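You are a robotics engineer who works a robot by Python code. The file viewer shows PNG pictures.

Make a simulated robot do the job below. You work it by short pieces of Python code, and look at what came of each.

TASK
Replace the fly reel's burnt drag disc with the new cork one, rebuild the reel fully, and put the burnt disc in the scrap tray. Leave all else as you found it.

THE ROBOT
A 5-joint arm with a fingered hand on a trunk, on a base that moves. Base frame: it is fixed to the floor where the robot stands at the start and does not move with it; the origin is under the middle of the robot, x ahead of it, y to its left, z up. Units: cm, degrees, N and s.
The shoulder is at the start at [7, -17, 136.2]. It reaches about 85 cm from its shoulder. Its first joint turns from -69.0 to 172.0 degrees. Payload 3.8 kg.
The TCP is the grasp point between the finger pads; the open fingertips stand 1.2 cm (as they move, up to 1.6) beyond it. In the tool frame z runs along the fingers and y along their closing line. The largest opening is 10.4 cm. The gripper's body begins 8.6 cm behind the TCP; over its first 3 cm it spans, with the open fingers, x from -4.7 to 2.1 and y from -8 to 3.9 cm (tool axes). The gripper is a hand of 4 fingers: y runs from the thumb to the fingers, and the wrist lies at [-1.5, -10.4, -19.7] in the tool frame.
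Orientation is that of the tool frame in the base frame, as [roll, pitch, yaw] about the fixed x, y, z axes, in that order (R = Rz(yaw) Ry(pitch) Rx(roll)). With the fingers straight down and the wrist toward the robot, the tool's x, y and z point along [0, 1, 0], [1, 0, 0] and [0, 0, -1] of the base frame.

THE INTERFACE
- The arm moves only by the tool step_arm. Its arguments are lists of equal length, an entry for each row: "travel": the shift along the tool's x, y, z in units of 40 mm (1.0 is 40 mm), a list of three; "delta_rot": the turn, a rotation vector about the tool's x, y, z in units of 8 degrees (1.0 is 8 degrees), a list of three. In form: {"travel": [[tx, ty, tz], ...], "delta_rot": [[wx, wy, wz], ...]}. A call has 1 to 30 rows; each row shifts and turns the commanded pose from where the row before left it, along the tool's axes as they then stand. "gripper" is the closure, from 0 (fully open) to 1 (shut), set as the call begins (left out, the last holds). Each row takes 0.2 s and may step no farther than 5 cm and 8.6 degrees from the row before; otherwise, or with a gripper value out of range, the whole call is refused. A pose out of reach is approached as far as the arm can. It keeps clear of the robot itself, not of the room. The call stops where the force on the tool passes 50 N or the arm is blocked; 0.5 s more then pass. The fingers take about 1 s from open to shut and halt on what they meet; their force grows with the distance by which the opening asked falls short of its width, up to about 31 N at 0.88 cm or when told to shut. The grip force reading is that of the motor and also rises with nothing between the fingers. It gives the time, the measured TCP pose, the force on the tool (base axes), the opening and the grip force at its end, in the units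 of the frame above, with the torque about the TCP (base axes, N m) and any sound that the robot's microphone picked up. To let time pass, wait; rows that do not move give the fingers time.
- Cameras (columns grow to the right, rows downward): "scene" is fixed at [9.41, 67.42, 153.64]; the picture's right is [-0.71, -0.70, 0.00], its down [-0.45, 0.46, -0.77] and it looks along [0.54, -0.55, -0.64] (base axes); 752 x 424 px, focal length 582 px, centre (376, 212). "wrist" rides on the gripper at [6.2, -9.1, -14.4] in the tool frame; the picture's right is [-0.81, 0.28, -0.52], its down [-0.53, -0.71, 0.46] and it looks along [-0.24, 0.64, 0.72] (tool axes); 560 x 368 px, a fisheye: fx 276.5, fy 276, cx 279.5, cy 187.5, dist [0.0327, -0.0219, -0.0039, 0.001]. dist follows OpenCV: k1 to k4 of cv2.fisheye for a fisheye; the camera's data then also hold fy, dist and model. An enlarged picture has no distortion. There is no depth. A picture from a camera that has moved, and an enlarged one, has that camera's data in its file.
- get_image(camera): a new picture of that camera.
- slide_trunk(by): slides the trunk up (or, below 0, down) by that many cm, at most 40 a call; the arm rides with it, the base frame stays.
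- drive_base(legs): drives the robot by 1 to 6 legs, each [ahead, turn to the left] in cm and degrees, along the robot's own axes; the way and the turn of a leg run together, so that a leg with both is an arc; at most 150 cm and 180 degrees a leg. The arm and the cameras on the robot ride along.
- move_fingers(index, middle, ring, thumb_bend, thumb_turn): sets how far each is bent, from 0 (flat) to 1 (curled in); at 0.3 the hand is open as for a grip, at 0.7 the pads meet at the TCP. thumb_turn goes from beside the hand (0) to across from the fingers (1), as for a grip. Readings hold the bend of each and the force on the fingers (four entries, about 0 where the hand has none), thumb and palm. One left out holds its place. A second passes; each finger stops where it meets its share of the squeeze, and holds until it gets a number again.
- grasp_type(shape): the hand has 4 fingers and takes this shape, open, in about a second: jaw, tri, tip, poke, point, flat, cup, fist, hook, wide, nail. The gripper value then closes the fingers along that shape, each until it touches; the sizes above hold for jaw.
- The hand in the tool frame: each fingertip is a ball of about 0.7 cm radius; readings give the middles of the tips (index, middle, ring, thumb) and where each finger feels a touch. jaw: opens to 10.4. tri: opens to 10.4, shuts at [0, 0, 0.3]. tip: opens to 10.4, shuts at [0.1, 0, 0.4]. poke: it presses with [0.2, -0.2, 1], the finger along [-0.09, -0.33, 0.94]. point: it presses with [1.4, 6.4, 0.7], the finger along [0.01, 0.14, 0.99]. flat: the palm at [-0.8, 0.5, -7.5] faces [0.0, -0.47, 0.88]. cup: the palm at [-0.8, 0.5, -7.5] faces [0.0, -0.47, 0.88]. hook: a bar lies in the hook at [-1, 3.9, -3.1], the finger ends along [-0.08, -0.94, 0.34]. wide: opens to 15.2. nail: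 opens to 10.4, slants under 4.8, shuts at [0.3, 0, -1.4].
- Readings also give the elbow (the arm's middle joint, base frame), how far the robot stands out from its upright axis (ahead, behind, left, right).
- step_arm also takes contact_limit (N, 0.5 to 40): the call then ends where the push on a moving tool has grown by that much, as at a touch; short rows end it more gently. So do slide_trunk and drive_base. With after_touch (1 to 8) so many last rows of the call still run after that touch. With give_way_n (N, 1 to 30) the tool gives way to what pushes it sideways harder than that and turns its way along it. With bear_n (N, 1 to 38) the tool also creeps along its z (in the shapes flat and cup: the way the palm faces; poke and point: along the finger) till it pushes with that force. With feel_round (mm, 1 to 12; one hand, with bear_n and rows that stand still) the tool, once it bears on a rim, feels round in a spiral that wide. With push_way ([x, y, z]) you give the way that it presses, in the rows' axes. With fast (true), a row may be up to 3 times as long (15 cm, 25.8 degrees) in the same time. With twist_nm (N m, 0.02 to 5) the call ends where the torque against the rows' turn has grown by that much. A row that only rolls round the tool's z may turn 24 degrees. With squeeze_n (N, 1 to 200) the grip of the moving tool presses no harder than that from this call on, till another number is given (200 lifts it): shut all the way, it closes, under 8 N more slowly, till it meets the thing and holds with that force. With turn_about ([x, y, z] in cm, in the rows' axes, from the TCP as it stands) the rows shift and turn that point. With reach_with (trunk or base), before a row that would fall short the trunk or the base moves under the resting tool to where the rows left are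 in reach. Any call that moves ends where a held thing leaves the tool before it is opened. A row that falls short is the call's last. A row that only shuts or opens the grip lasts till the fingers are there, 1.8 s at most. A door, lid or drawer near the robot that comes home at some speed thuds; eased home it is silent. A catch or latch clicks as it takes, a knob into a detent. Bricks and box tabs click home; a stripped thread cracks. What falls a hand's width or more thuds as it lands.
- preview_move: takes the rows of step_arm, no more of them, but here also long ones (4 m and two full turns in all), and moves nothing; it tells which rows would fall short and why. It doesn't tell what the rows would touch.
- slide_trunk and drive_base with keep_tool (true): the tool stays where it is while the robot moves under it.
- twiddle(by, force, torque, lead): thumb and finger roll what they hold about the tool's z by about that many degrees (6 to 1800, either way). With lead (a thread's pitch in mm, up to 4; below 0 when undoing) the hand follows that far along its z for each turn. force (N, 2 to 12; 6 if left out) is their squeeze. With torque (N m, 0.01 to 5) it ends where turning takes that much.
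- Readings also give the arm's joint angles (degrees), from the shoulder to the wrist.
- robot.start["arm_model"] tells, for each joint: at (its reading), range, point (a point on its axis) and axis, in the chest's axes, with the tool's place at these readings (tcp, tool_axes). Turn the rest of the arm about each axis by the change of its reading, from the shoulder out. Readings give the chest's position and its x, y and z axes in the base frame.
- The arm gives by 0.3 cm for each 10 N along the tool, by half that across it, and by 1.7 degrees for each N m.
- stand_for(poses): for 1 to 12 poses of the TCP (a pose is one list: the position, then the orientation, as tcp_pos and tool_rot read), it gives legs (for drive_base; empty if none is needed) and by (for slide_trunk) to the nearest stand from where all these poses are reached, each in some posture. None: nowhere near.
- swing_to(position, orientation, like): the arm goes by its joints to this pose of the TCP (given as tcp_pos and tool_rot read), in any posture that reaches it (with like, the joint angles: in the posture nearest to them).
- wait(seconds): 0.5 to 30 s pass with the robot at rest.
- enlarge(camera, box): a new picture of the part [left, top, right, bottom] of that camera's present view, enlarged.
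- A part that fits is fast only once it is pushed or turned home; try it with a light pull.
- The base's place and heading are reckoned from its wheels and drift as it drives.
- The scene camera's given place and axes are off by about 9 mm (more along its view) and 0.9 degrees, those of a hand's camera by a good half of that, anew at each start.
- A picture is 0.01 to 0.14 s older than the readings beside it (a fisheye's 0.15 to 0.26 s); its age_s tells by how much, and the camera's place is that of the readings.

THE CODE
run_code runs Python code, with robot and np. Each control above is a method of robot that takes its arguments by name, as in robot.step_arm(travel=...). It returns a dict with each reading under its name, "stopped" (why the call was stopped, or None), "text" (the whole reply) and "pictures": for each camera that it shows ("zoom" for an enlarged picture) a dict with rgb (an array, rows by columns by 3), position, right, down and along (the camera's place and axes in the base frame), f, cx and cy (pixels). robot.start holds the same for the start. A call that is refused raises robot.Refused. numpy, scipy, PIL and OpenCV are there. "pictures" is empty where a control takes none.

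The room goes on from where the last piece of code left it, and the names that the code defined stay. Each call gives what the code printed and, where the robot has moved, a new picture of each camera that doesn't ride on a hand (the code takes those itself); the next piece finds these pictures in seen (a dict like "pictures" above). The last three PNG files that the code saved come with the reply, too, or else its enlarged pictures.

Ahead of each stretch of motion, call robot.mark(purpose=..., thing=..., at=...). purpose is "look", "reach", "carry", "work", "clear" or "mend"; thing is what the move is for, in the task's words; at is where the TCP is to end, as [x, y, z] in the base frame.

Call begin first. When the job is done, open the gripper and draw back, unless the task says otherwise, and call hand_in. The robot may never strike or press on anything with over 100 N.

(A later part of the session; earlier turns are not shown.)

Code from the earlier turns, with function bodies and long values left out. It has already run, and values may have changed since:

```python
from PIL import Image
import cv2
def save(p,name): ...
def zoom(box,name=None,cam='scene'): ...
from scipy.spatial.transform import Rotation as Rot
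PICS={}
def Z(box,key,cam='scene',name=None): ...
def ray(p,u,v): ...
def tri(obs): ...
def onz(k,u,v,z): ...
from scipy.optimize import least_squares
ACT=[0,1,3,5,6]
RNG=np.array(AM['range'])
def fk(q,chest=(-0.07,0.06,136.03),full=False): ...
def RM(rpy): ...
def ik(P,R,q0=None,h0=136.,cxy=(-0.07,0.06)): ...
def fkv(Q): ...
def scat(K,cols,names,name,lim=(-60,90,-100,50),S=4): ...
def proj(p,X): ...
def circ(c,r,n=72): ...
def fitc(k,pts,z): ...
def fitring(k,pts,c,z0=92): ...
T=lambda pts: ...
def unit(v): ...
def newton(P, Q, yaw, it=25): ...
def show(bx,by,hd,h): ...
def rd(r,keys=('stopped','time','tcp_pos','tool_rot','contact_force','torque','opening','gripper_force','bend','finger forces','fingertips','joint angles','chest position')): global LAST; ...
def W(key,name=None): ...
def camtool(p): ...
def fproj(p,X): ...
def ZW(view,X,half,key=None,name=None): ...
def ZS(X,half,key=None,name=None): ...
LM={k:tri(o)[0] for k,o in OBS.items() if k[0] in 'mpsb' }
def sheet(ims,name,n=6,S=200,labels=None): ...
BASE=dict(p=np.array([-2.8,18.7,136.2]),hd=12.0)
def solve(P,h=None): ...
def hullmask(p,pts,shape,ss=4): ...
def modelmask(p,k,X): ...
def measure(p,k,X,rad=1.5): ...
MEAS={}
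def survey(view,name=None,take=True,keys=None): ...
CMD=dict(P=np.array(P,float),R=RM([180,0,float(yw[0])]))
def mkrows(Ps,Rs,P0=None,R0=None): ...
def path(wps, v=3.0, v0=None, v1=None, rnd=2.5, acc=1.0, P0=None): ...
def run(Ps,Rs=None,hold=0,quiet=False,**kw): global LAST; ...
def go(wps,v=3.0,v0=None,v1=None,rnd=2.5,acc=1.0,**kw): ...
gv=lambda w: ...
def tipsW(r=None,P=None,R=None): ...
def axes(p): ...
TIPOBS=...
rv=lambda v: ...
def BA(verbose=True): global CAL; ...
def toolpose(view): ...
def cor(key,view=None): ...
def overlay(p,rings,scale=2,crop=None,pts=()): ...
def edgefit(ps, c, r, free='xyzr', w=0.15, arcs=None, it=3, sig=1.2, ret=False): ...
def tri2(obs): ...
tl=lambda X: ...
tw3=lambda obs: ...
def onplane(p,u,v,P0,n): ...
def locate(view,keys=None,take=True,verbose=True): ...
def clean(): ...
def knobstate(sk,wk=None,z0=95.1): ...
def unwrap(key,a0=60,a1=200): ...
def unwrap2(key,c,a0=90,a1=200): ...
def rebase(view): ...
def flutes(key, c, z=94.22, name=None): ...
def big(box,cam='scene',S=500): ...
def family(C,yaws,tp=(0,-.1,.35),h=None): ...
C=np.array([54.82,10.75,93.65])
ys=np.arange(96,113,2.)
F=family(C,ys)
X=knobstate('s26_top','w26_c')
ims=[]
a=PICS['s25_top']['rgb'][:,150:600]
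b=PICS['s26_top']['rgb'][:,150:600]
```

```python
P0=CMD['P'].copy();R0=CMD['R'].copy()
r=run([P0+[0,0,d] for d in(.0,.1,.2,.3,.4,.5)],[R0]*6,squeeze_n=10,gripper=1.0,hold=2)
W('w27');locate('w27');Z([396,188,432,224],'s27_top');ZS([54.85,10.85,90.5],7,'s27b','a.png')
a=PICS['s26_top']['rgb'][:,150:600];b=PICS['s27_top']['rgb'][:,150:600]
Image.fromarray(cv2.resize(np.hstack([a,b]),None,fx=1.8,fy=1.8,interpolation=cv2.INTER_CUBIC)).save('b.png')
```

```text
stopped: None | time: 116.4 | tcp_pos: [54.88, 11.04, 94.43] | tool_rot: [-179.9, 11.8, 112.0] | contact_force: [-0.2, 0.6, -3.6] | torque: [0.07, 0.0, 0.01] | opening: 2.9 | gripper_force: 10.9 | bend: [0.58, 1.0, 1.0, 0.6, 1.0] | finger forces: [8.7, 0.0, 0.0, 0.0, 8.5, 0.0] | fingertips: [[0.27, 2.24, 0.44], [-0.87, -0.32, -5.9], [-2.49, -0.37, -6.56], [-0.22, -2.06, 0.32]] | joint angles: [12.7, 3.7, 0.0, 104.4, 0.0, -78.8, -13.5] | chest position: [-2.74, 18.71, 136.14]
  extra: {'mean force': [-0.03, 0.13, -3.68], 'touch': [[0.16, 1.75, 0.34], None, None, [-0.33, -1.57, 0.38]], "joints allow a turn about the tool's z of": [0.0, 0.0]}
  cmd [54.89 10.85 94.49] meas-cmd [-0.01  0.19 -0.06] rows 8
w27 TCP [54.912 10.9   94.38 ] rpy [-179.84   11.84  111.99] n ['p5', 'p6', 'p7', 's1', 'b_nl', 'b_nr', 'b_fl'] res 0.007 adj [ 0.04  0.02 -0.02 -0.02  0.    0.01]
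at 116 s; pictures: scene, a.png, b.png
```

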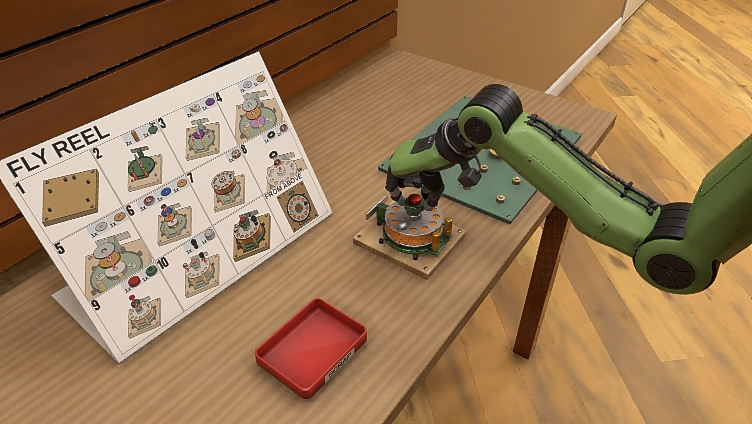

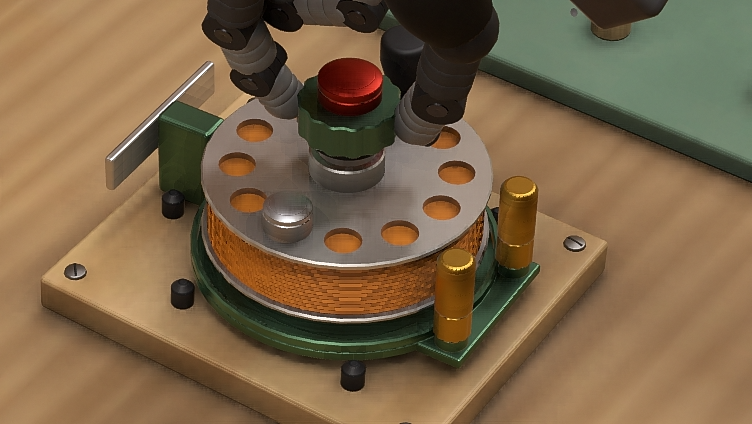

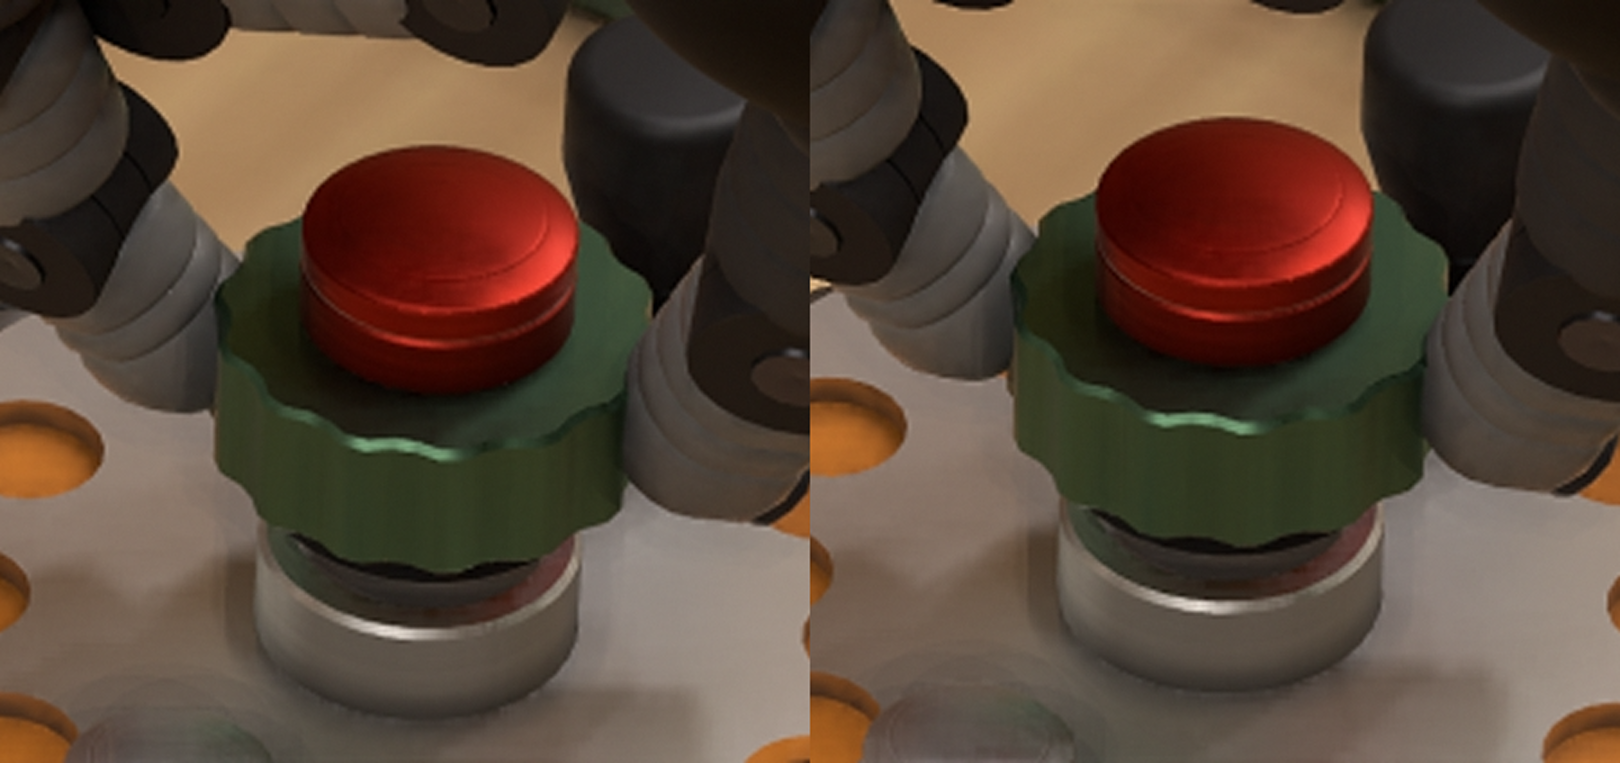

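```python
P0=CMD['P'].copy();R0=CMD['R'].copy()
r=run([P0+[0,0,-d] for d in(.2,.4,.5)],[R0]*3,quiet=True)
C=np.array([54.82,10.75,93.72])
F=family(C,[112,112,108,102,97,94])
r=run([f[0] for f in F],[f[1] for f in F],gripper=gv(4.0))
W('w28');locate('w28');Z([396,188,432,224],'s28_top');ZW('w28',[54.8,10.75,94.6],2.2,'w28_c');knobstate('s28_top','w28_c')
r=robot.twiddle(by=-270,force=5);rd(r)
W('w29');locate('w29');Z([396,188,432,224],'s29_top');ZW('w29',[54.8,10.75,94.6],2.2,'w29_c');X=knobstate('s29_top','w29_c',95.25)
a=PICS['s28_top']['rgb'][:,150:600];b=PICS['s29_top']['rgb'][:,150:600]
Image.fromarray(cv2.resize(np.hstack([a,b]),None,fx=1.8,fy=1.8,interpolation=cv2.INTER_CUBIC)).save('b.png')
```

```text
stopped: None | time: 119.8 | tcp_pos: [54.99, 10.85, 94.04] | tool_rot: [-180.0, 0.1, 94.3] | contact_force: [0.1, -0.2, 0.4] | torque: [0.0, 0.0, -0.02] | opening: 4.02 | gripper_force: 0.1 | bend: [0.55, 0.93, 0.95, 0.55, 1.0] | finger forces: [0.0, 0.1, 0.1, 0.0, 0.0, 0.0] | fingertips: [[0.02, 2.63, 0.48], [-0.88, -0.37, -4.74], [-2.45, -0.72, -5.47], [0.06, -2.74, 0.28]] | joint angles: [12.8, 5.3, 0.0, 103.5, 0.0, -79.6, 8.3] | chest position: [-2.78, 18.7, 136.14]
  extra: {"joints allow a turn about the tool's z of": [0.0, 0.0]}
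  cmd [54.92 10.76 94.07] meas-cmd [ 0.07  0.09 -0.03] rows 6
w28 TCP [54.879 10.715 94.035] rpy [1.800e+02 1.700e-01 9.409e+01] n ['p2', 'p4', 'p5', 'b_nl', 'b_nr', 'b_fl', 'p9'] res 0.019 adj [-0.06 -0.13 -0.02 -0.02  0.04 -0.1 ]
hub [54.895 10.864] (44, 0.91) cap at [54.878 10.85  95.133] (89, 0.87)
  two-view cap (array([54.863, 10.864, 95.147,  1.025]), (146, 0.71))
stopped: None | time: 140.7 | tcp_pos: [54.97, 10.81, 94.09] | tool_rot: [-179.9, 0.3, 94.1] | contact_force: [-0.5, 0.5, 0.8] | torque: [0.02, 0.0, 0.0] | opening: 3.7 | gripper_force: 0.0 | bend: [0.54, 0.95, 0.96, 0.56, 1.0] | finger forces: [0.0, 0.0, 0.1, 0.0, 0.1, 0.1] | fingertips: [[0.02, 2.63, 0.48], [-0.92, -0.29, -5.05], [-2.6, -0.61, -5.73], [-0.02, -2.7, 0.34]] | joint angles: [12.9, 5.3, 0.0, 103.5, 0.0, -79.9, 8.4] | chest position: [-2.75, 18.67, 136.18]
  extra: {'mean force': [-0.06, -0.08, 0.11], 'fingers rolled': -270.0, 'strokes': 9}
w29 TCP [54.925 10.744 94.085] rpy [-1.799e+02  1.600e-01  9.408e+01] n ['p2', 'p4', 'p5', 'b_nl', 'b_nr', 'b_fl', 'p9'] res 0.013 adj [ 0.01  0.    0.   -0.07 -0.    0.11]
hub [54.902 10.834] (46, 0.83) cap at [54.887 10.821 95.217] (86, 0.91)
  two-view cap (array([54.884, 10.789, 95.193,  1.025]), (176, 0.82))
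at 141 s; pictures: scene, b.png
```

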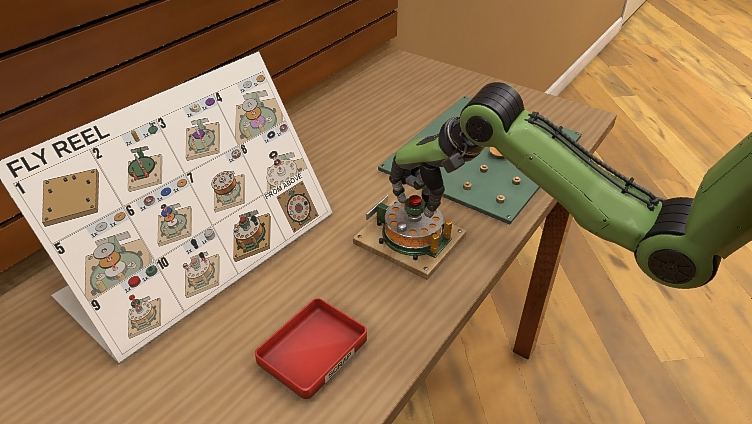

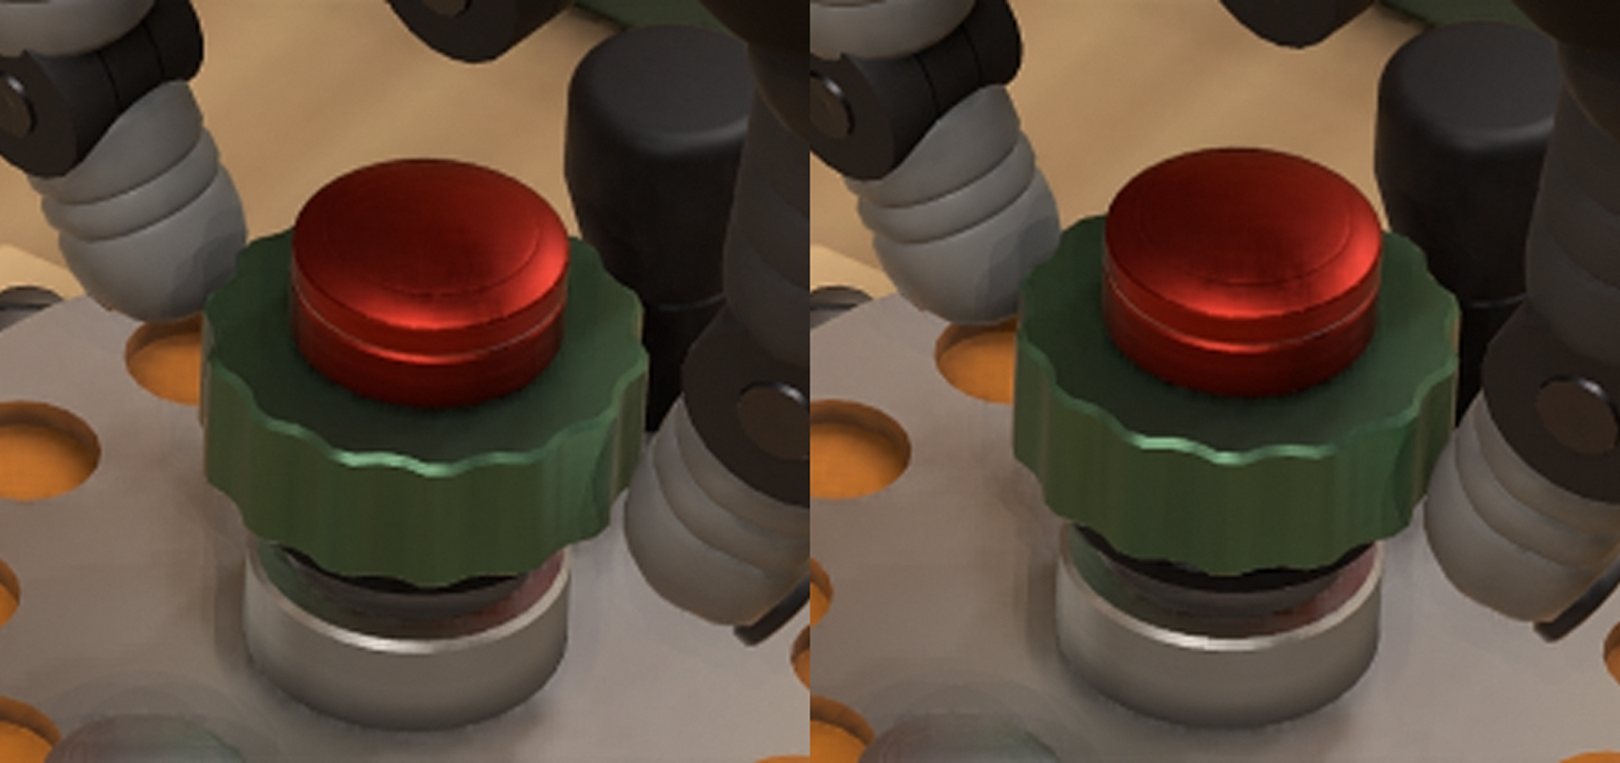

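```python
r=robot.twiddle(by=-900,force=5,lead=-1.0);rd(r)
if r.get('strokes',0)==0:
    r=robot.twiddle(by=-360,force=5);rd(r)
W('w30');locate('w30');Z([396,186,432,222],'s30_top',name='a.png');ZW('w30',[54.8,10.75,94.6],2.4,'w30_c','b.png');X=knobstate('s30_top','w30_c',95.35)
```

```text
stopped: the wrist has no room to roll | time: 143.5 | tcp_pos: [55.0, 10.82, 94.08] | tool_rot: [-179.9, 0.2, 94.1] | contact_force: [0.1, -0.3, -1.0] | torque: [0.0, -0.02, 0.0] | opening: 2.97 | gripper_force: 4.6 | bend: [0.58, 1.0, 1.0, 0.58, 1.0] | finger forces: [4.5, 0.1, 0.0, 0.0, 3.9, 0.0] | fingertips: [[0.03, 2.1, 0.43], [-0.85, -0.33, -5.68], [-2.52, -0.49, -6.36], [0.01, -2.21, 0.29]] | joint angles: [12.9, 5.3, 0.0, 103.5, 0.0, -79.8, 8.4] | chest position: [-2.73, 18.68, 136.18]
  extra: {'mean force': [0.67, 0.29, -0.25], 'touch': [[0.07, 1.57, 0.37], None, None, [0.08, -1.67, 0.28]], 'fingers rolled': 0.0, 'strokes': 0}
stopped: None | time: 166.0 | tcp_pos: [54.85, 10.87, 94.03] | tool_rot: [-179.9, 0.2, 94.1] | contact_force: [0.3, 0.0, -0.1] | torque: [0.02, 0.01, 0.0] | opening: 3.8 | gripper_force: 0.0 | bend: [0.55, 0.95, 0.96, 0.55, 1.0] | finger forces: [0.1, 0.0, 0.0, 0.1, 0.0, 0.0] | fingertips: [[-0.04, 2.64, 0.35], [-0.8, -0.21, -4.92], [-2.49, -0.67, -5.69], [-0.06, -2.75, 0.35]] | joint angles: [12.9, 5.3, 0.0, 103.5, 0.0, -79.9, 8.4] | chest position: [-2.75, 18.68, 136.18]
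  extra: {'fingers rolled': -358.0, 'strokes': 11}
w30 TCP [54.937 10.743 94.101] rpy [-1.7992e+02  1.5000e-01  9.4080e+01] n ['p2', 'p4', 'p5', 'b_nl', 'b_nr', 'b_fl', 'p9'] res 0.011 adj [ 0.08 -0.03  0.04 -0.06 -0.01  0.1 ]
hub [54.892 10.818] (24, 0.75) cap at [54.878 10.807 95.328] (88, 0.88)
  two-view cap (array([54.871, 10.784, 95.314,  1.025]), (175, 0.78))
at 166 s; pictures: scene, a.png, b.png
```

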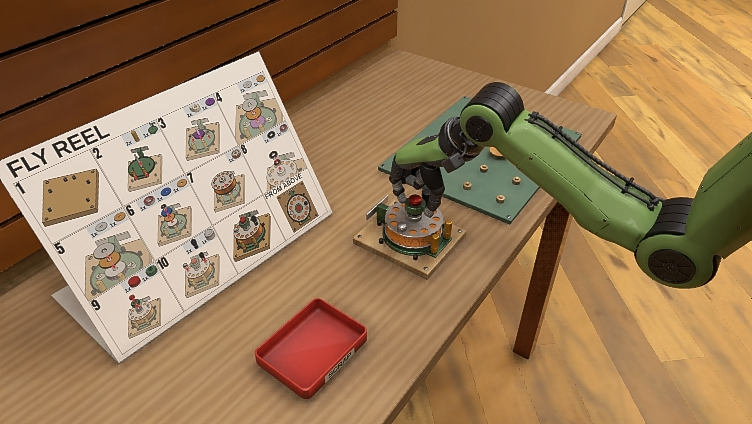

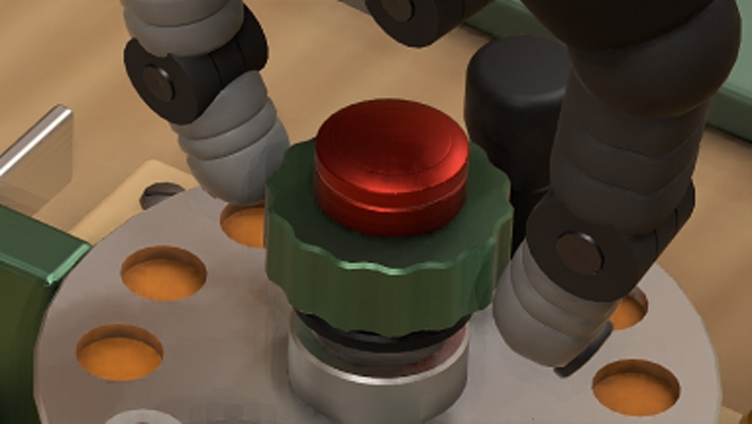

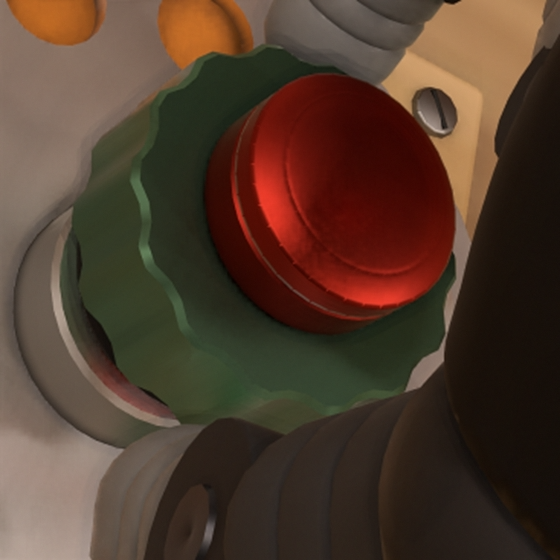

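```python
VN=[30]
def nv():
    VN[0]+=1;k='w%d'%VN[0];W(k);locate(k,verbose=False);return k
def knobz(z0,show=None):
    k=nv();Z([394,182,436,226],'s'+k);ZW(k,[54.85,10.8,z0-.5],2.6,k+'_c')
    s=cor('s'+k);hub,q=edgefit([s],[54.87,10.82,91.33],1.255,'xy',arcs=[[(-85,60)]],w=.2)
    cap,q2=edgefit([s],[hub[0],hub[1],z0],1.025,'xy',w=.2)
    o=s['position'];d=np.r_[cap[:2],z0]-o;t=((hub[:2]-o[:2])@d[:2])/(d[:2]@d[:2]);X=o+t*d
    x2,q3=edgefit([s,cor(k+'_c')],X,1.025,'xyz')
    print(k,'TCP',CAL['T'][k][0].round(2),'hub',hub[:2],q,'cap',X.round(3),q2,'2v',x2[:3],q3)
    if show: Image.fromarray(np.hstack([cv2.resize(s['rgb'][:,130:620],(647,560)),PICS[k+'_c']['rgb']])).save(show)
    return X[2],k
SK=('stopped','time','tcp_pos','contact_force','opening')
z=95.328;ROLL=[24,270,358]
for i in range(2):
    r=robot.twiddle(by=-360,force=5);rd(r,SK);ROLL.append(-r.get('fingers rolled',0))
    z1,k=knobz(z+.1,'a.png');dz=z1-z;z=z1
    if dz<.06 or r['stopped']: break
```

```text
stopped: None | time: 192.3 | tcp_pos: [54.85, 10.87, 94.03] | contact_force: [-0.4, -0.3, -0.7] | opening: 3.94
  extra: {'mean force': [0.13, -0.13, 0.04], 'fingers rolled': -359.0, 'strokes': 12}
w31 TCP [54.94 10.75 94.1 ] hub [54.892 10.814] (47, 0.81) cap [54.875 10.8   95.441] (89, 0.87) 2v [54.864 10.774 95.425] (178, 0.79)
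stopped: None | time: 216.7 | tcp_pos: [54.84, 10.86, 94.02] | contact_force: [0.3, -0.6, 0.4] | opening: 3.9
  extra: {'mean force': [0.28, -0.07, 0.03], 'fingers rolled': -359.0, 'strokes': 11}
w32 TCP [54.92 10.75 94.08] hub [54.877 10.796] (48, 0.83) cap [54.842 10.767 95.545] (88, 0.84) 2v [54.839 10.731 95.518] (175, 0.77)
at 217 s; pictures: scene, a.png
```

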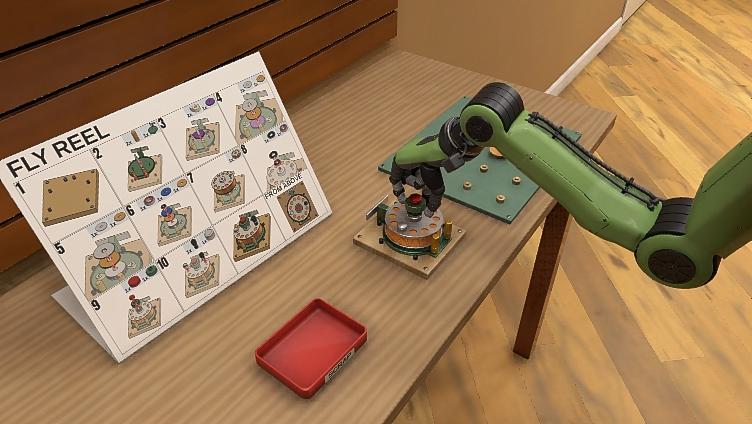

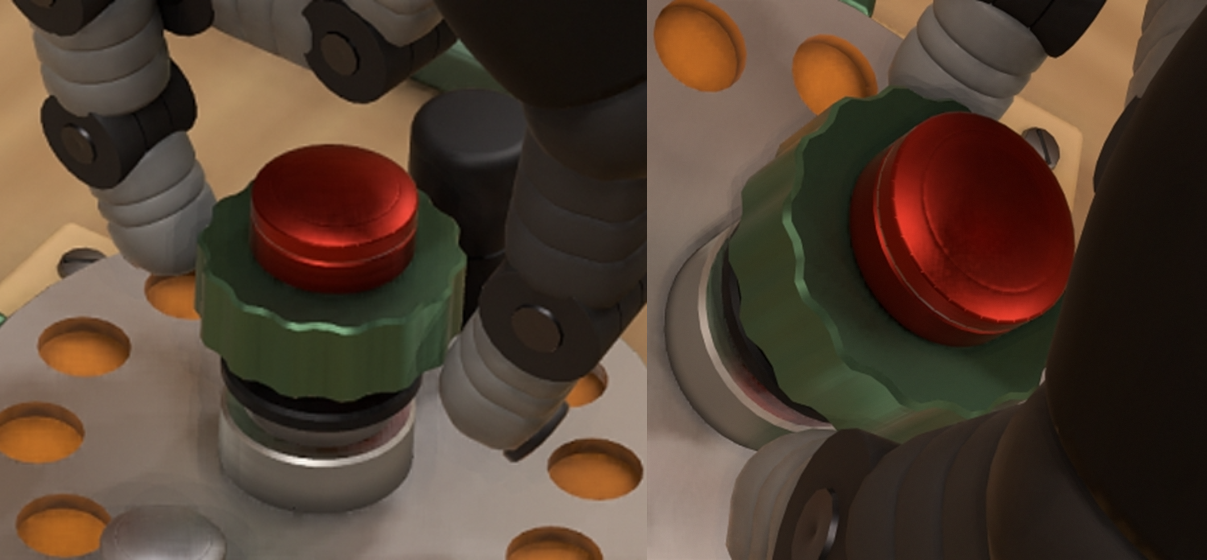

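```python
rebase(k)
r=run([CMD['P']+[0,.02,.25],CMD['P']+[0,.03,.5]],quiet=True)
for i in range(2):
    r=robot.twiddle(by=-360,force=4);rd(r,SK);ROLL.append(-r.get('fingers rolled',0))
    z1,k=knobz(z+.1,'a.png');dz=z1-z;z=z1
    if dz<.06 or r['stopped']: break
```

```text
stopped: None | time: 242.0 | tcp_pos: [54.96, 10.73, 94.48] | contact_force: [-0.2, -0.3, -0.2] | opening: 3.46
  extra: {'mean force': [-0.1, -0.03, 0.12], 'fingers rolled': -359.0, 'strokes': 11}
w33 TCP [54.96 10.78 94.58] hub [54.86  10.779] (49, 0.78) cap [54.814 10.741 95.532] (89, 0.87) 2v [54.803 10.716 95.517] (177, 0.8)
at 242 s; pictures: scene, a.png
```

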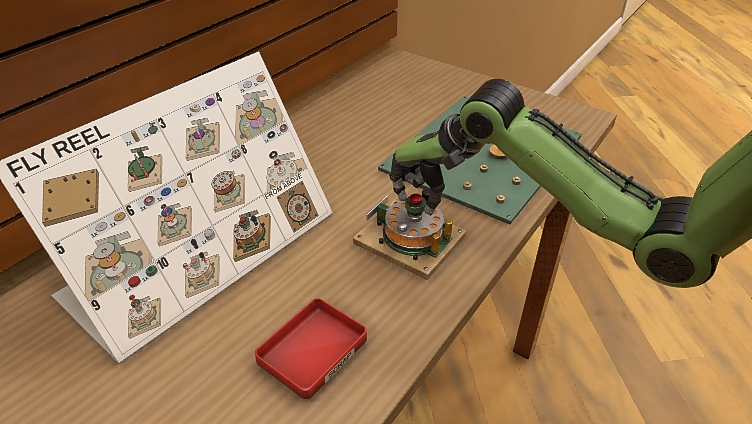

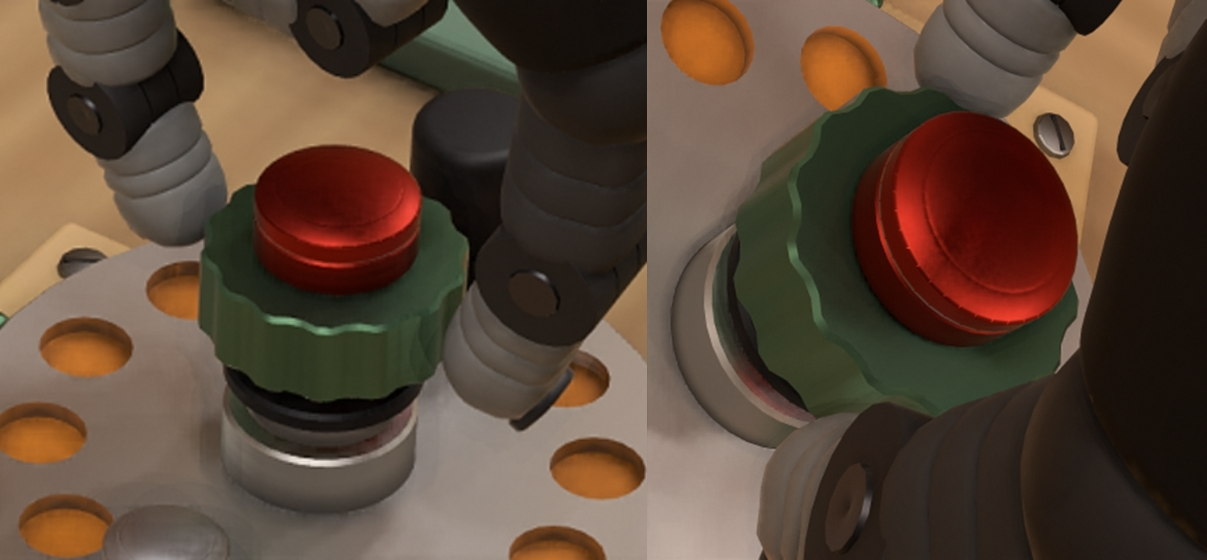

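```python
rebase(k);KN=dict(free_cap=95.525,seat_cap=95.11)
robot.mark(purpose='carry',thing='drag knob with its cap',at=[70.2,-4.2,88.3])
P=np.array([54.93,10.74,94.68])
r=run([P],gripper=1.0,squeeze_n=5,hold=1)
kg=nv();print('grip',CAL['T'][kg][0].round(3))
r=run([P+[0,0,d] for d in(.15,.35,.6,.9,1.3,1.8)],contact_limit=3)
k=nv();print(CAL['T'][k][0].round(3));ZS([54.85,10.8,94.5],3.5,'s'+k,'a.png');ZW(k,[54.85,10.8,94.5],3.5,k+'_t','b.png')
```

```text
stopped: None | time: 242.9 | tcp_pos: [54.87, 10.8, 94.62] | tool_rot: [179.6, -0.2, 93.6] | contact_force: [0.4, 0.4, -0.1] | torque: [-0.01, -0.03, 0.03] | opening: 3.0 | gripper_force: 4.8 | bend: [0.59, 0.94, 0.97, 0.58, 1.0] | finger forces: [5.2, 0.0, 0.0, 0.1, 4.7, 0.0] | fingertips: [[-0.03, 2.04, 0.35], [-0.86, -0.47, -4.89], [-2.52, -0.66, -5.89], [0.08, -2.35, 0.29]] | joint angles: [13.1, 5.4, 0.0, 104.4, 0.0, -80.5, 9.1] | chest position: [-2.73, 18.68, 136.18]
  extra: {'touch': [[0.15, 1.54, 0.41], None, None, [-0.05, -1.82, 0.31]], "joints allow a turn about the tool's z of": [0.0, 0.0]}
  cmd [54.93 10.74 94.68] meas-cmd [-0.06  0.06 -0.06] rows 2
grip [55.003 10.788 94.677]
stopped: None | time: 244.4 | tcp_pos: [54.86, 10.66, 96.57] | tool_rot: [179.6, -0.1, 93.5] | contact_force: [-0.4, 0.7, -0.3] | torque: [0.02, 0.01, 0.03] | opening: 3.0 | gripper_force: 5.7 | bend: [0.59, 1.0, 1.0, 0.58, 1.0] | finger forces: [4.7, 0.0, 0.0, 0.0, 4.7, 0.1] | fingertips: [[0.05, 2.06, 0.36], [-0.87, -0.26, -5.69], [-2.47, -0.49, -6.38], [0.08, -2.35, 0.29]] | joint angles: [14.2, 5.6, 0.0, 106.8, 0.0, -84.0, 9.0] | chest position: [-2.75, 18.68, 136.18]
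  extra: {'touch': [[0.13, 1.59, 0.4], None, None, [-0.17, -1.77, 0.23]], "joints allow a turn about the tool's z of": [0.0, 0.0]}
  cmd [54.93 10.74 96.48] meas-cmd [-0.07 -0.08  0.09] rows 6
[54.877 10.723 96.158]
at 244 s; pictures: scene, a.png, b.png
```

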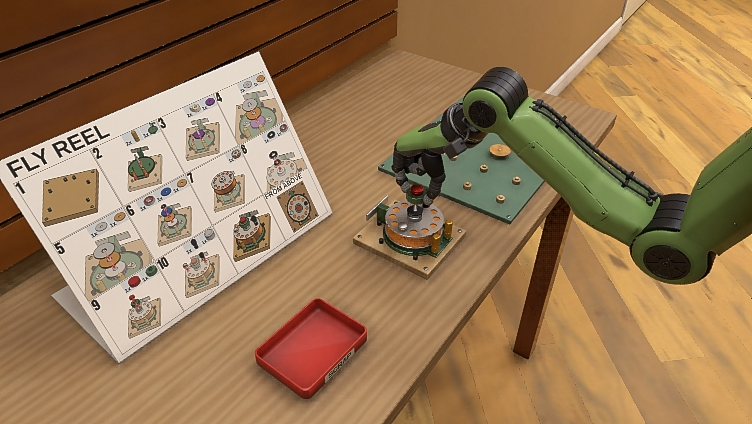

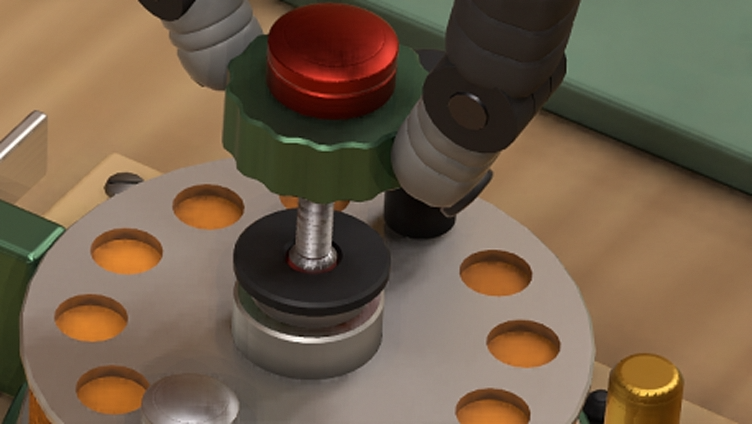

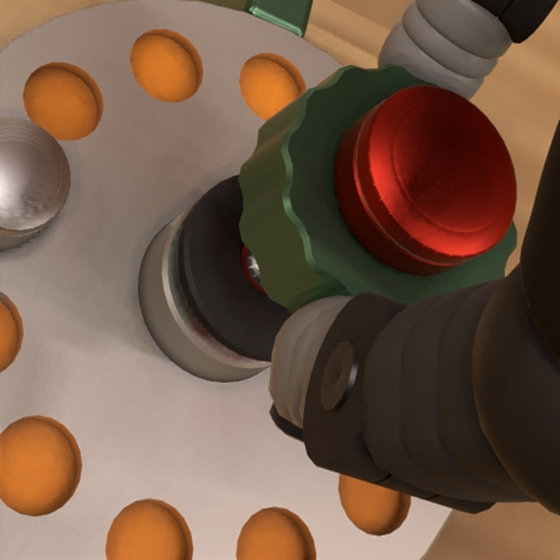

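```python
k=nv();print(CAL['T'][k][0].round(3))
MAT=87.09
r=go([[55.2,10.5,97.6],[69.5,-3.6,95.5],[70.2,-4.2,91],[70.2,-4.2,88.6]],v=3.0,v1=.25,rnd=[1.2,4,2],hold=1)
k=nv();print(CAL['T'][k][0].round(3),[kk for (v,kk) in MEAS if v==k]);ZS([70.2,-4.2,88.5],3.5,'s'+k,'a.png');ZW(k,[70.2,-4.2,88.5],3.5,k+'_t','b.png')
Z([390,186,440,232],'s_washer',name='c.png')
```

```text
[54.877 10.723 96.157]
stopped: None | time: 247.5 | tcp_pos: [70.1, -4.24, 88.44] | tool_rot: [179.7, -0.2, 71.8] | contact_force: [-0.2, 1.1, -0.6] | torque: [0.05, 0.0, 0.01] | opening: 3.0 | gripper_force: 5.3 | bend: [0.59, 1.0, 1.0, 0.58, 1.0] | finger forces: [4.5, 0.0, 0.0, 0.1, 4.4, 0.1] | fingertips: [[0.05, 2.06, 0.36], [-0.87, -0.26, -5.69], [-2.47, -0.49, -6.38], [0.08, -2.35, 0.29]] | joint angles: [37.3, 17.7, 0.0, 48.9, 0.0, -52.5, 23.9] | chest position: [-2.74, 18.67, 136.18]
  extra: {'touch': [[0.13, 1.62, 0.38], None, None, [-0.04, -1.87, 0.39]], "joints allow a turn about the tool's z of": [0.0, 0.0]}
  cmd [70.2 -4.2 88.6] meas-cmd [-0.1  -0.04 -0.16] rows 13
[70.139 -4.233 88.578] ['m_fl', 'p5', 'p7', 's1', 'b_fr', 'p9']
at 247 s; pictures: scene, a.png, b.png, c.png
```

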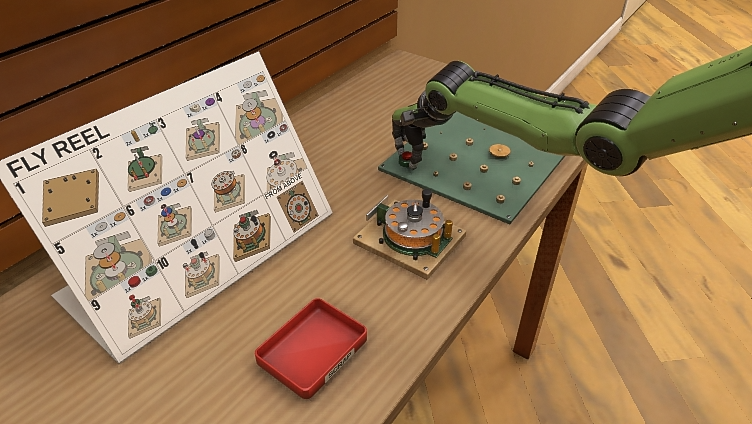

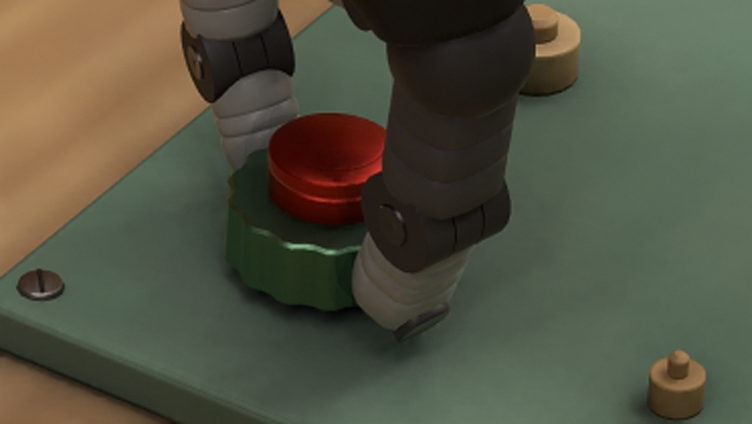

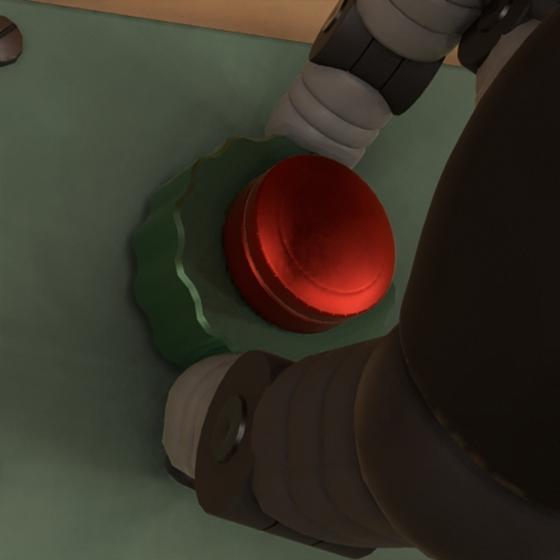

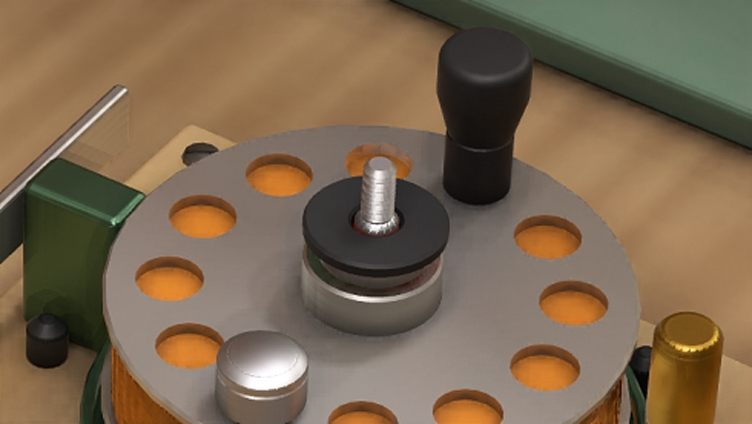

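```python
for kk in [kk for kk in MEAS if kk[0]=='w21' and kk[1]=='p7']: del MEAS[kk]
TIPOBS=TIPOBS[:4]
VIEWS=['w1','w2','w3','w4','w10','w14','w22','w25','w26',k]
BA()
for kk in LM: LM[kk]=CAL['L'][kk].copy()
s=cor('s_washer');print()
hub=edgefit([s],[54.86,10.78,91.33],1.255,'xy',arcs=[[(-85,60)]],w=.2);print('hub',hub)
print('washer',fitring(s,[(303,222),(375,177),(450,224),(375,269),(320,252),(432,253)],hub[0][:2],93))
print('washer low',fitring(s,[(375,278),(320,261),(432,262)],hub[0][:2],93))
print('tip',fitring(s,[(363,168),(379,156),(395,168)],hub[0][:2],94), 'shoulder',fitring(s,[(355,224),(377,237),(400,225)],hub[0][:2],93))
```

```text
scene [-1.02 -0.17 -0.56 -0.3   0.06  0.1 ] mount [-0.09 -0.25  0.45  0.24  0.17  0.11] grid [50.041 -7.455  0.164  6.781 87.904]
w1 [ 0.01 -0.01 -0.01  0.05 -0.   -0.04]
w2 [-0.04  0.05 -0.03  0.01  0.02  0.04]
w3 [ 0.01 -0.03 -0.03 -0.01 -0.02 -0.08]
w4 [-0.02 -0.04  0.03 -0.02  0.   -0.05]
w10 [ 0.07 -0.03 -0.01  0.02 -0.    0.05]
w14 [-0.03  0.01 -0.04  0.    0.01  0.02]
w22 [ 0.05  0.02  0.01  0.   -0.01  0.02]
w25 [-0.01  0.07  0.02 -0.07 -0.01  0.06]
w26 [-0.05  0.02 -0.02  0.01  0.02 -0.03]
w37 [ 0.02 -0.05  0.1  -0.    0.   -0.01]
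rms 0.012 [('w3', 'w3idx', np.float64(0.04)), ('w3', 'w3thb', np.float64(0.04)), ('w3', 's3tips', np.float64(0.06))]
m_nl [46.38 -4.84 87.14]; m_fl [72.72 -0.44 87.14]; p1 [50.04 -7.46 87.91]; p2 [56.73 -6.35 87.9 ]; p3 [ 51.15 -14.15  87.91]; p4 [ 57.84 -13.04  87.9 ]; p5 [ 64.53 -11.93  87.9 ]; p6 [ 71.22 -10.81  87.9 ]; p7 [ 65.64 -18.61  87.9 ]; p8 [ 67.86 -31.99  87.9 ]; s1 [63.42 -5.23 87.7 ]; s2 [ 52.26 -20.84  87.71]; b_nl [48.08 15.37 87.55]; b_nr [49.86  4.53 87.55]; b_fr [62.65  6.66 87.55]; b_fl [60.87 17.5  87.55]; p9 [ 61.17 -33.1   87.9 ]; 
hub (array([54.796, 10.841, 91.33 ,  1.255]), (48, 0.92))
washer (array([92.9 ,  1.28]), np.float64(0.04))
washer low (array([92.7 ,  1.29]), np.float64(0.01))
tip (array([94.17,  0.28]), np.float64(0.01)) shoulder (array([92.91,  0.41]), np.float64(0.05))
at 247 s; pictures: none, as the robot has not moved
```

```python
MAT=87.1;AX=np.array([54.80,10.83])
P=CMD['P'].copy()
r=run([P-[0,0,.18],P-[0,0,.33]],hold=1)
def depart(wps,w,v=3.0,rnd=2.5,v1=.25,hold=1,**kw):
    Ps=np.vstack([[CMD['P']],path(wps,v=v,v0=.4,v1=v1,rnd=rnd)])
    Q,yw,e=solve(Ps);Rs=[RM([180,0,y]) for y in yw];Rs[0]=CMD['R']
    assert e.max()<.05 and np.minimum(Q-RNG[ACT,0],RNG[ACT,1]-Q).min()>.5
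    return run(Ps,Rs,gripper=gv(w),hold=hold,**kw)
robot.mark(purpose='reach',thing='black washer',at=[54.9,10.85,93.2])
r=depart([[70.2,-4.2,93.5],[56,9.8,99],[54.92,10.85,96.5],[54.92,10.85,94.6]],4.2,rnd=[2.5,3,1])
k=nv();print(CAL['T'][k][0].round(3),Rot.from_matrix(CAL['T'][k][1]).as_euler('xyz',degrees=True).round(2))
ZW(k,[*AX,93],2.5,k+'_t','b.png');ZS([*AX,93],3,'s'+k,'a.png');ZS([70.2,-4.2,88.5],3.5,'s_knob','c.png')
print('washer',edgefit([cor(k+'_t'),cor('s_washer')],[*AX,92.92],1.28,'xyzr',arcs=[[(100,260)]]*2))
print('hub',edgefit([cor(k+'_t'),cor('s_washer')],[*AX,91.33],1.255,'xyz',arcs=[[(-80,60)]]*2))
```

```text
stopped: None | time: 248.4 | tcp_pos: [70.03, -4.19, 88.26] | tool_rot: [179.7, -0.3, 71.8] | contact_force: [-0.2, 1.3, 0.3] | torque: [0.01, 0.0, -0.03] | opening: 3.0 | gripper_force: 5.0 | bend: [0.59, 1.0, 1.0, 0.58, 1.0] | finger forces: [4.5, 0.0, 0.1, 0.1, 4.5, 0.0] | fingertips: [[0.05, 2.06, 0.36], [-0.87, -0.26, -5.69], [-2.47, -0.49, -6.38], [0.08, -2.35, 0.29]] | joint angles: [37.4, 17.6, 0.0, 48.2, 0.0, -51.9, 23.8] | chest position: [-2.74, 18.67, 136.18]
  extra: {'touch': [[0.12, 1.57, 0.45], None, None, [-0.11, -1.88, 0.32]], "joints allow a turn about the tool's z of": [0.0, 0.0]}
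  cmd [70.2  -4.2  88.27] meas-cmd [-0.17  0.01 -0.01] rows 3
stopped: None | time: 252.6 | tcp_pos: [54.9, 10.86, 94.54] | tool_rot: [179.8, -0.3, 93.7] | contact_force: [0.6, -0.3, -0.5] | torque: [-0.01, 0.03, 0.02] | opening: 4.16 | gripper_force: 0.0 | bend: [0.54, 0.93, 0.95, 0.53, 1.0] | finger forces: [0.0, 0.1, 0.0, 0.1, 0.1, 0.0] | fingertips: [[-0.08, 2.77, 0.37], [-0.75, -0.36, -4.82], [-2.5, -0.7, -5.63], [0.0, -2.94, 0.33]] | joint angles: [13.1, 5.3, 0.0, 104.2, 0.0, -80.6, 9.0] | chest position: [-2.74, 18.68, 136.18]
  extra: {"joints allow a turn about the tool's z of": [0.0, 0.0]}
  cmd [54.92 10.85 94.6 ] meas-cmd [-0.02  0.01 -0.06] rows 15
[54.925 10.91  94.585] [179.77  -0.24  93.67]
washer (array([54.751, 10.847, 92.947,  1.279]), (106, 0.83))
hub (array([54.756, 10.86 , 91.358,  1.255]), (90, 0.98))
at 253 s; pictures: scene, b.png, a.png, c.png
```

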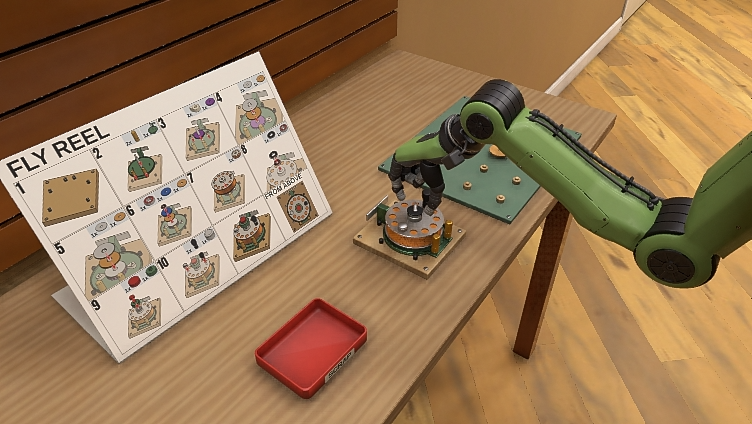

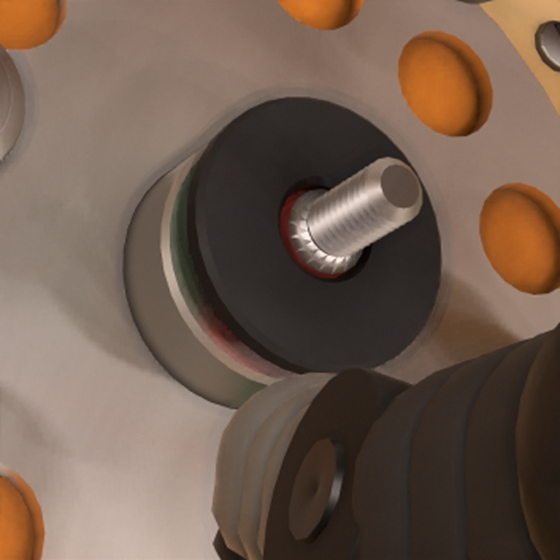

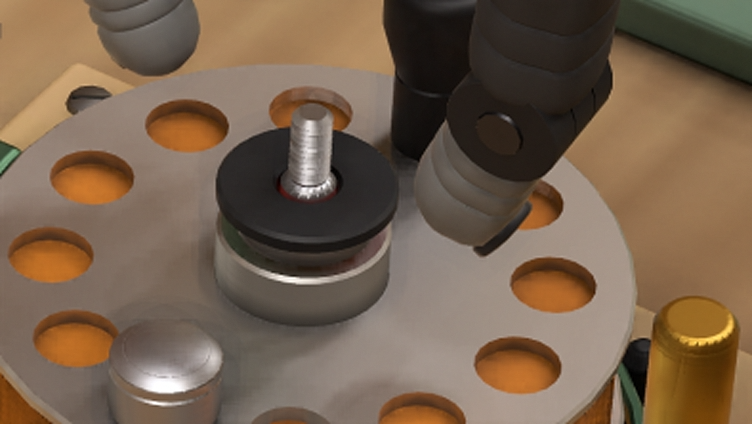

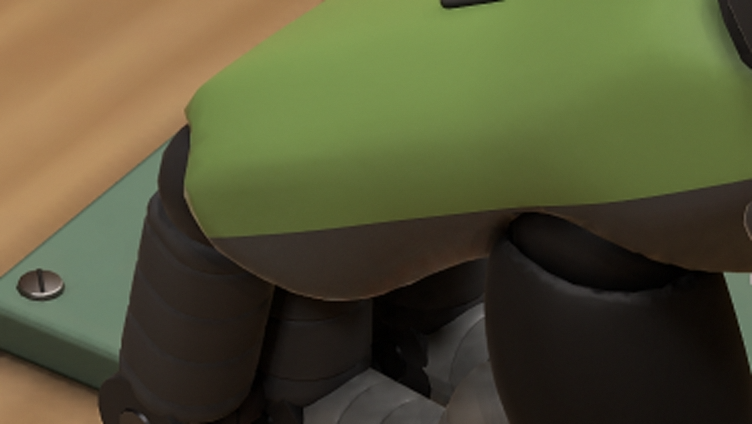

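```python
print('spindle tip',edgefit([cor(k+'_t'),cor('s_washer')],[54.75,10.85,94.2],.19,'xyzr',w=.07))
rebase(k)
def topinch(c,pc=(0,-.1,.35)):
    # TCP that puts the pinch centre pc (tool) at c
    c=np.array(c,float);y=solve([c+[0,0,pc[2]]])[1][0];return c-RM([180,0,y])@np.array(pc)
P=topinch([54.75,10.85,92.83])
r=go([P],v=.7,v1=.25,quiet=True)
r=run([P],gripper=1.0,squeeze_n=3,hold=1)
kg=nv();print('grip',CAL['T'][kg][0].round(3),P.round(3));ZW(kg,[*AX,93],2.5,kg+'_t','a.png')
robot.mark(purpose='carry',thing='black washer',at=[50.1,-7.5,88.4])
r=go([P+[0,0,2.2]],v=.6,v0=.2,v1=.3,hold=1)
k=nv();print(CAL['T'][k][0].round(3));ZW(k,[*AX,95],2.5,k+'_t','b.png');ZS([*AX,94],3,'s'+k,'c.png')
```

```text
spindle tip (array([54.797, 10.788, 94.189,  0.211]), (158, 0.96))
stopped: None | time: 255.4 | tcp_pos: [54.8, 10.91, 93.08] | tool_rot: [-179.7, -0.1, 94.2] | contact_force: [2.2, 0.7, -0.6] | torque: [-0.02, 0.0, 0.01] | opening: 2.22 | gripper_force: 2.8 | bend: [0.61, 0.96, 0.98, 0.61, 1.0] | finger forces: [3.1, 0.1, 0.0, 0.1, 2.2, 0.0] | fingertips: [[-0.06, 1.7, 0.43], [-0.74, -0.3, -5.35], [-2.49, -0.6, -5.99], [0.04, -2.02, 0.3]] | joint angles: [12.4, 5.2, 0.0, 102.3, 0.0, -78.2, 8.4] | chest position: [-2.73, 18.69, 136.18]
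  extra: {'mean force': [0.5, -0.01, 0.26], 'touch': [[0.11, 1.27, 0.42], None, None, [-0.06, -1.29, 0.25]], "joints allow a turn about the tool's z of": [0.0, 0.0]}
  cmd [54.85 10.86 93.18] meas-cmd [-0.05  0.05 -0.1 ] rows 2
grip [54.852 10.879 93.111] [54.85  10.857 93.18 ]
stopped: None | time: 256.5 | tcp_pos: [54.72, 10.79, 95.41] | tool_rot: [-179.9, 0.2, 93.9] | contact_force: [0.2, -0.6, 0.8] | torque: [-0.05, 0.01, 0.02] | opening: 2.18 | gripper_force: 2.7 | bend: [0.62, 0.97, 0.99, 0.61, 1.0] | finger forces: [2.9, 0.0, 0.0, 0.0, 2.9, 0.0] | fingertips: [[-0.06, 1.7, 0.43], [-0.74, -0.3, -5.35], [-2.47, -0.61, -6.15], [0.04, -2.02, 0.3]] | joint angles: [13.6, 5.4, 0.0, 105.4, 0.0, -82.5, 8.4] | chest position: [-2.76, 18.68, 136.18]
  extra: {'touch': [[0.06, 1.21, 0.4], None, None, [-0.11, -1.41, 0.2]], "joints allow a turn about the tool's z of": [0.0, 0.0]}
  cmd [54.85 10.86 95.38] meas-cmd [-0.13 -0.07  0.03] rows 5
[54.745 10.802 95.016]
at 257 s; pictures: scene, a.png, b.png, c.png
```

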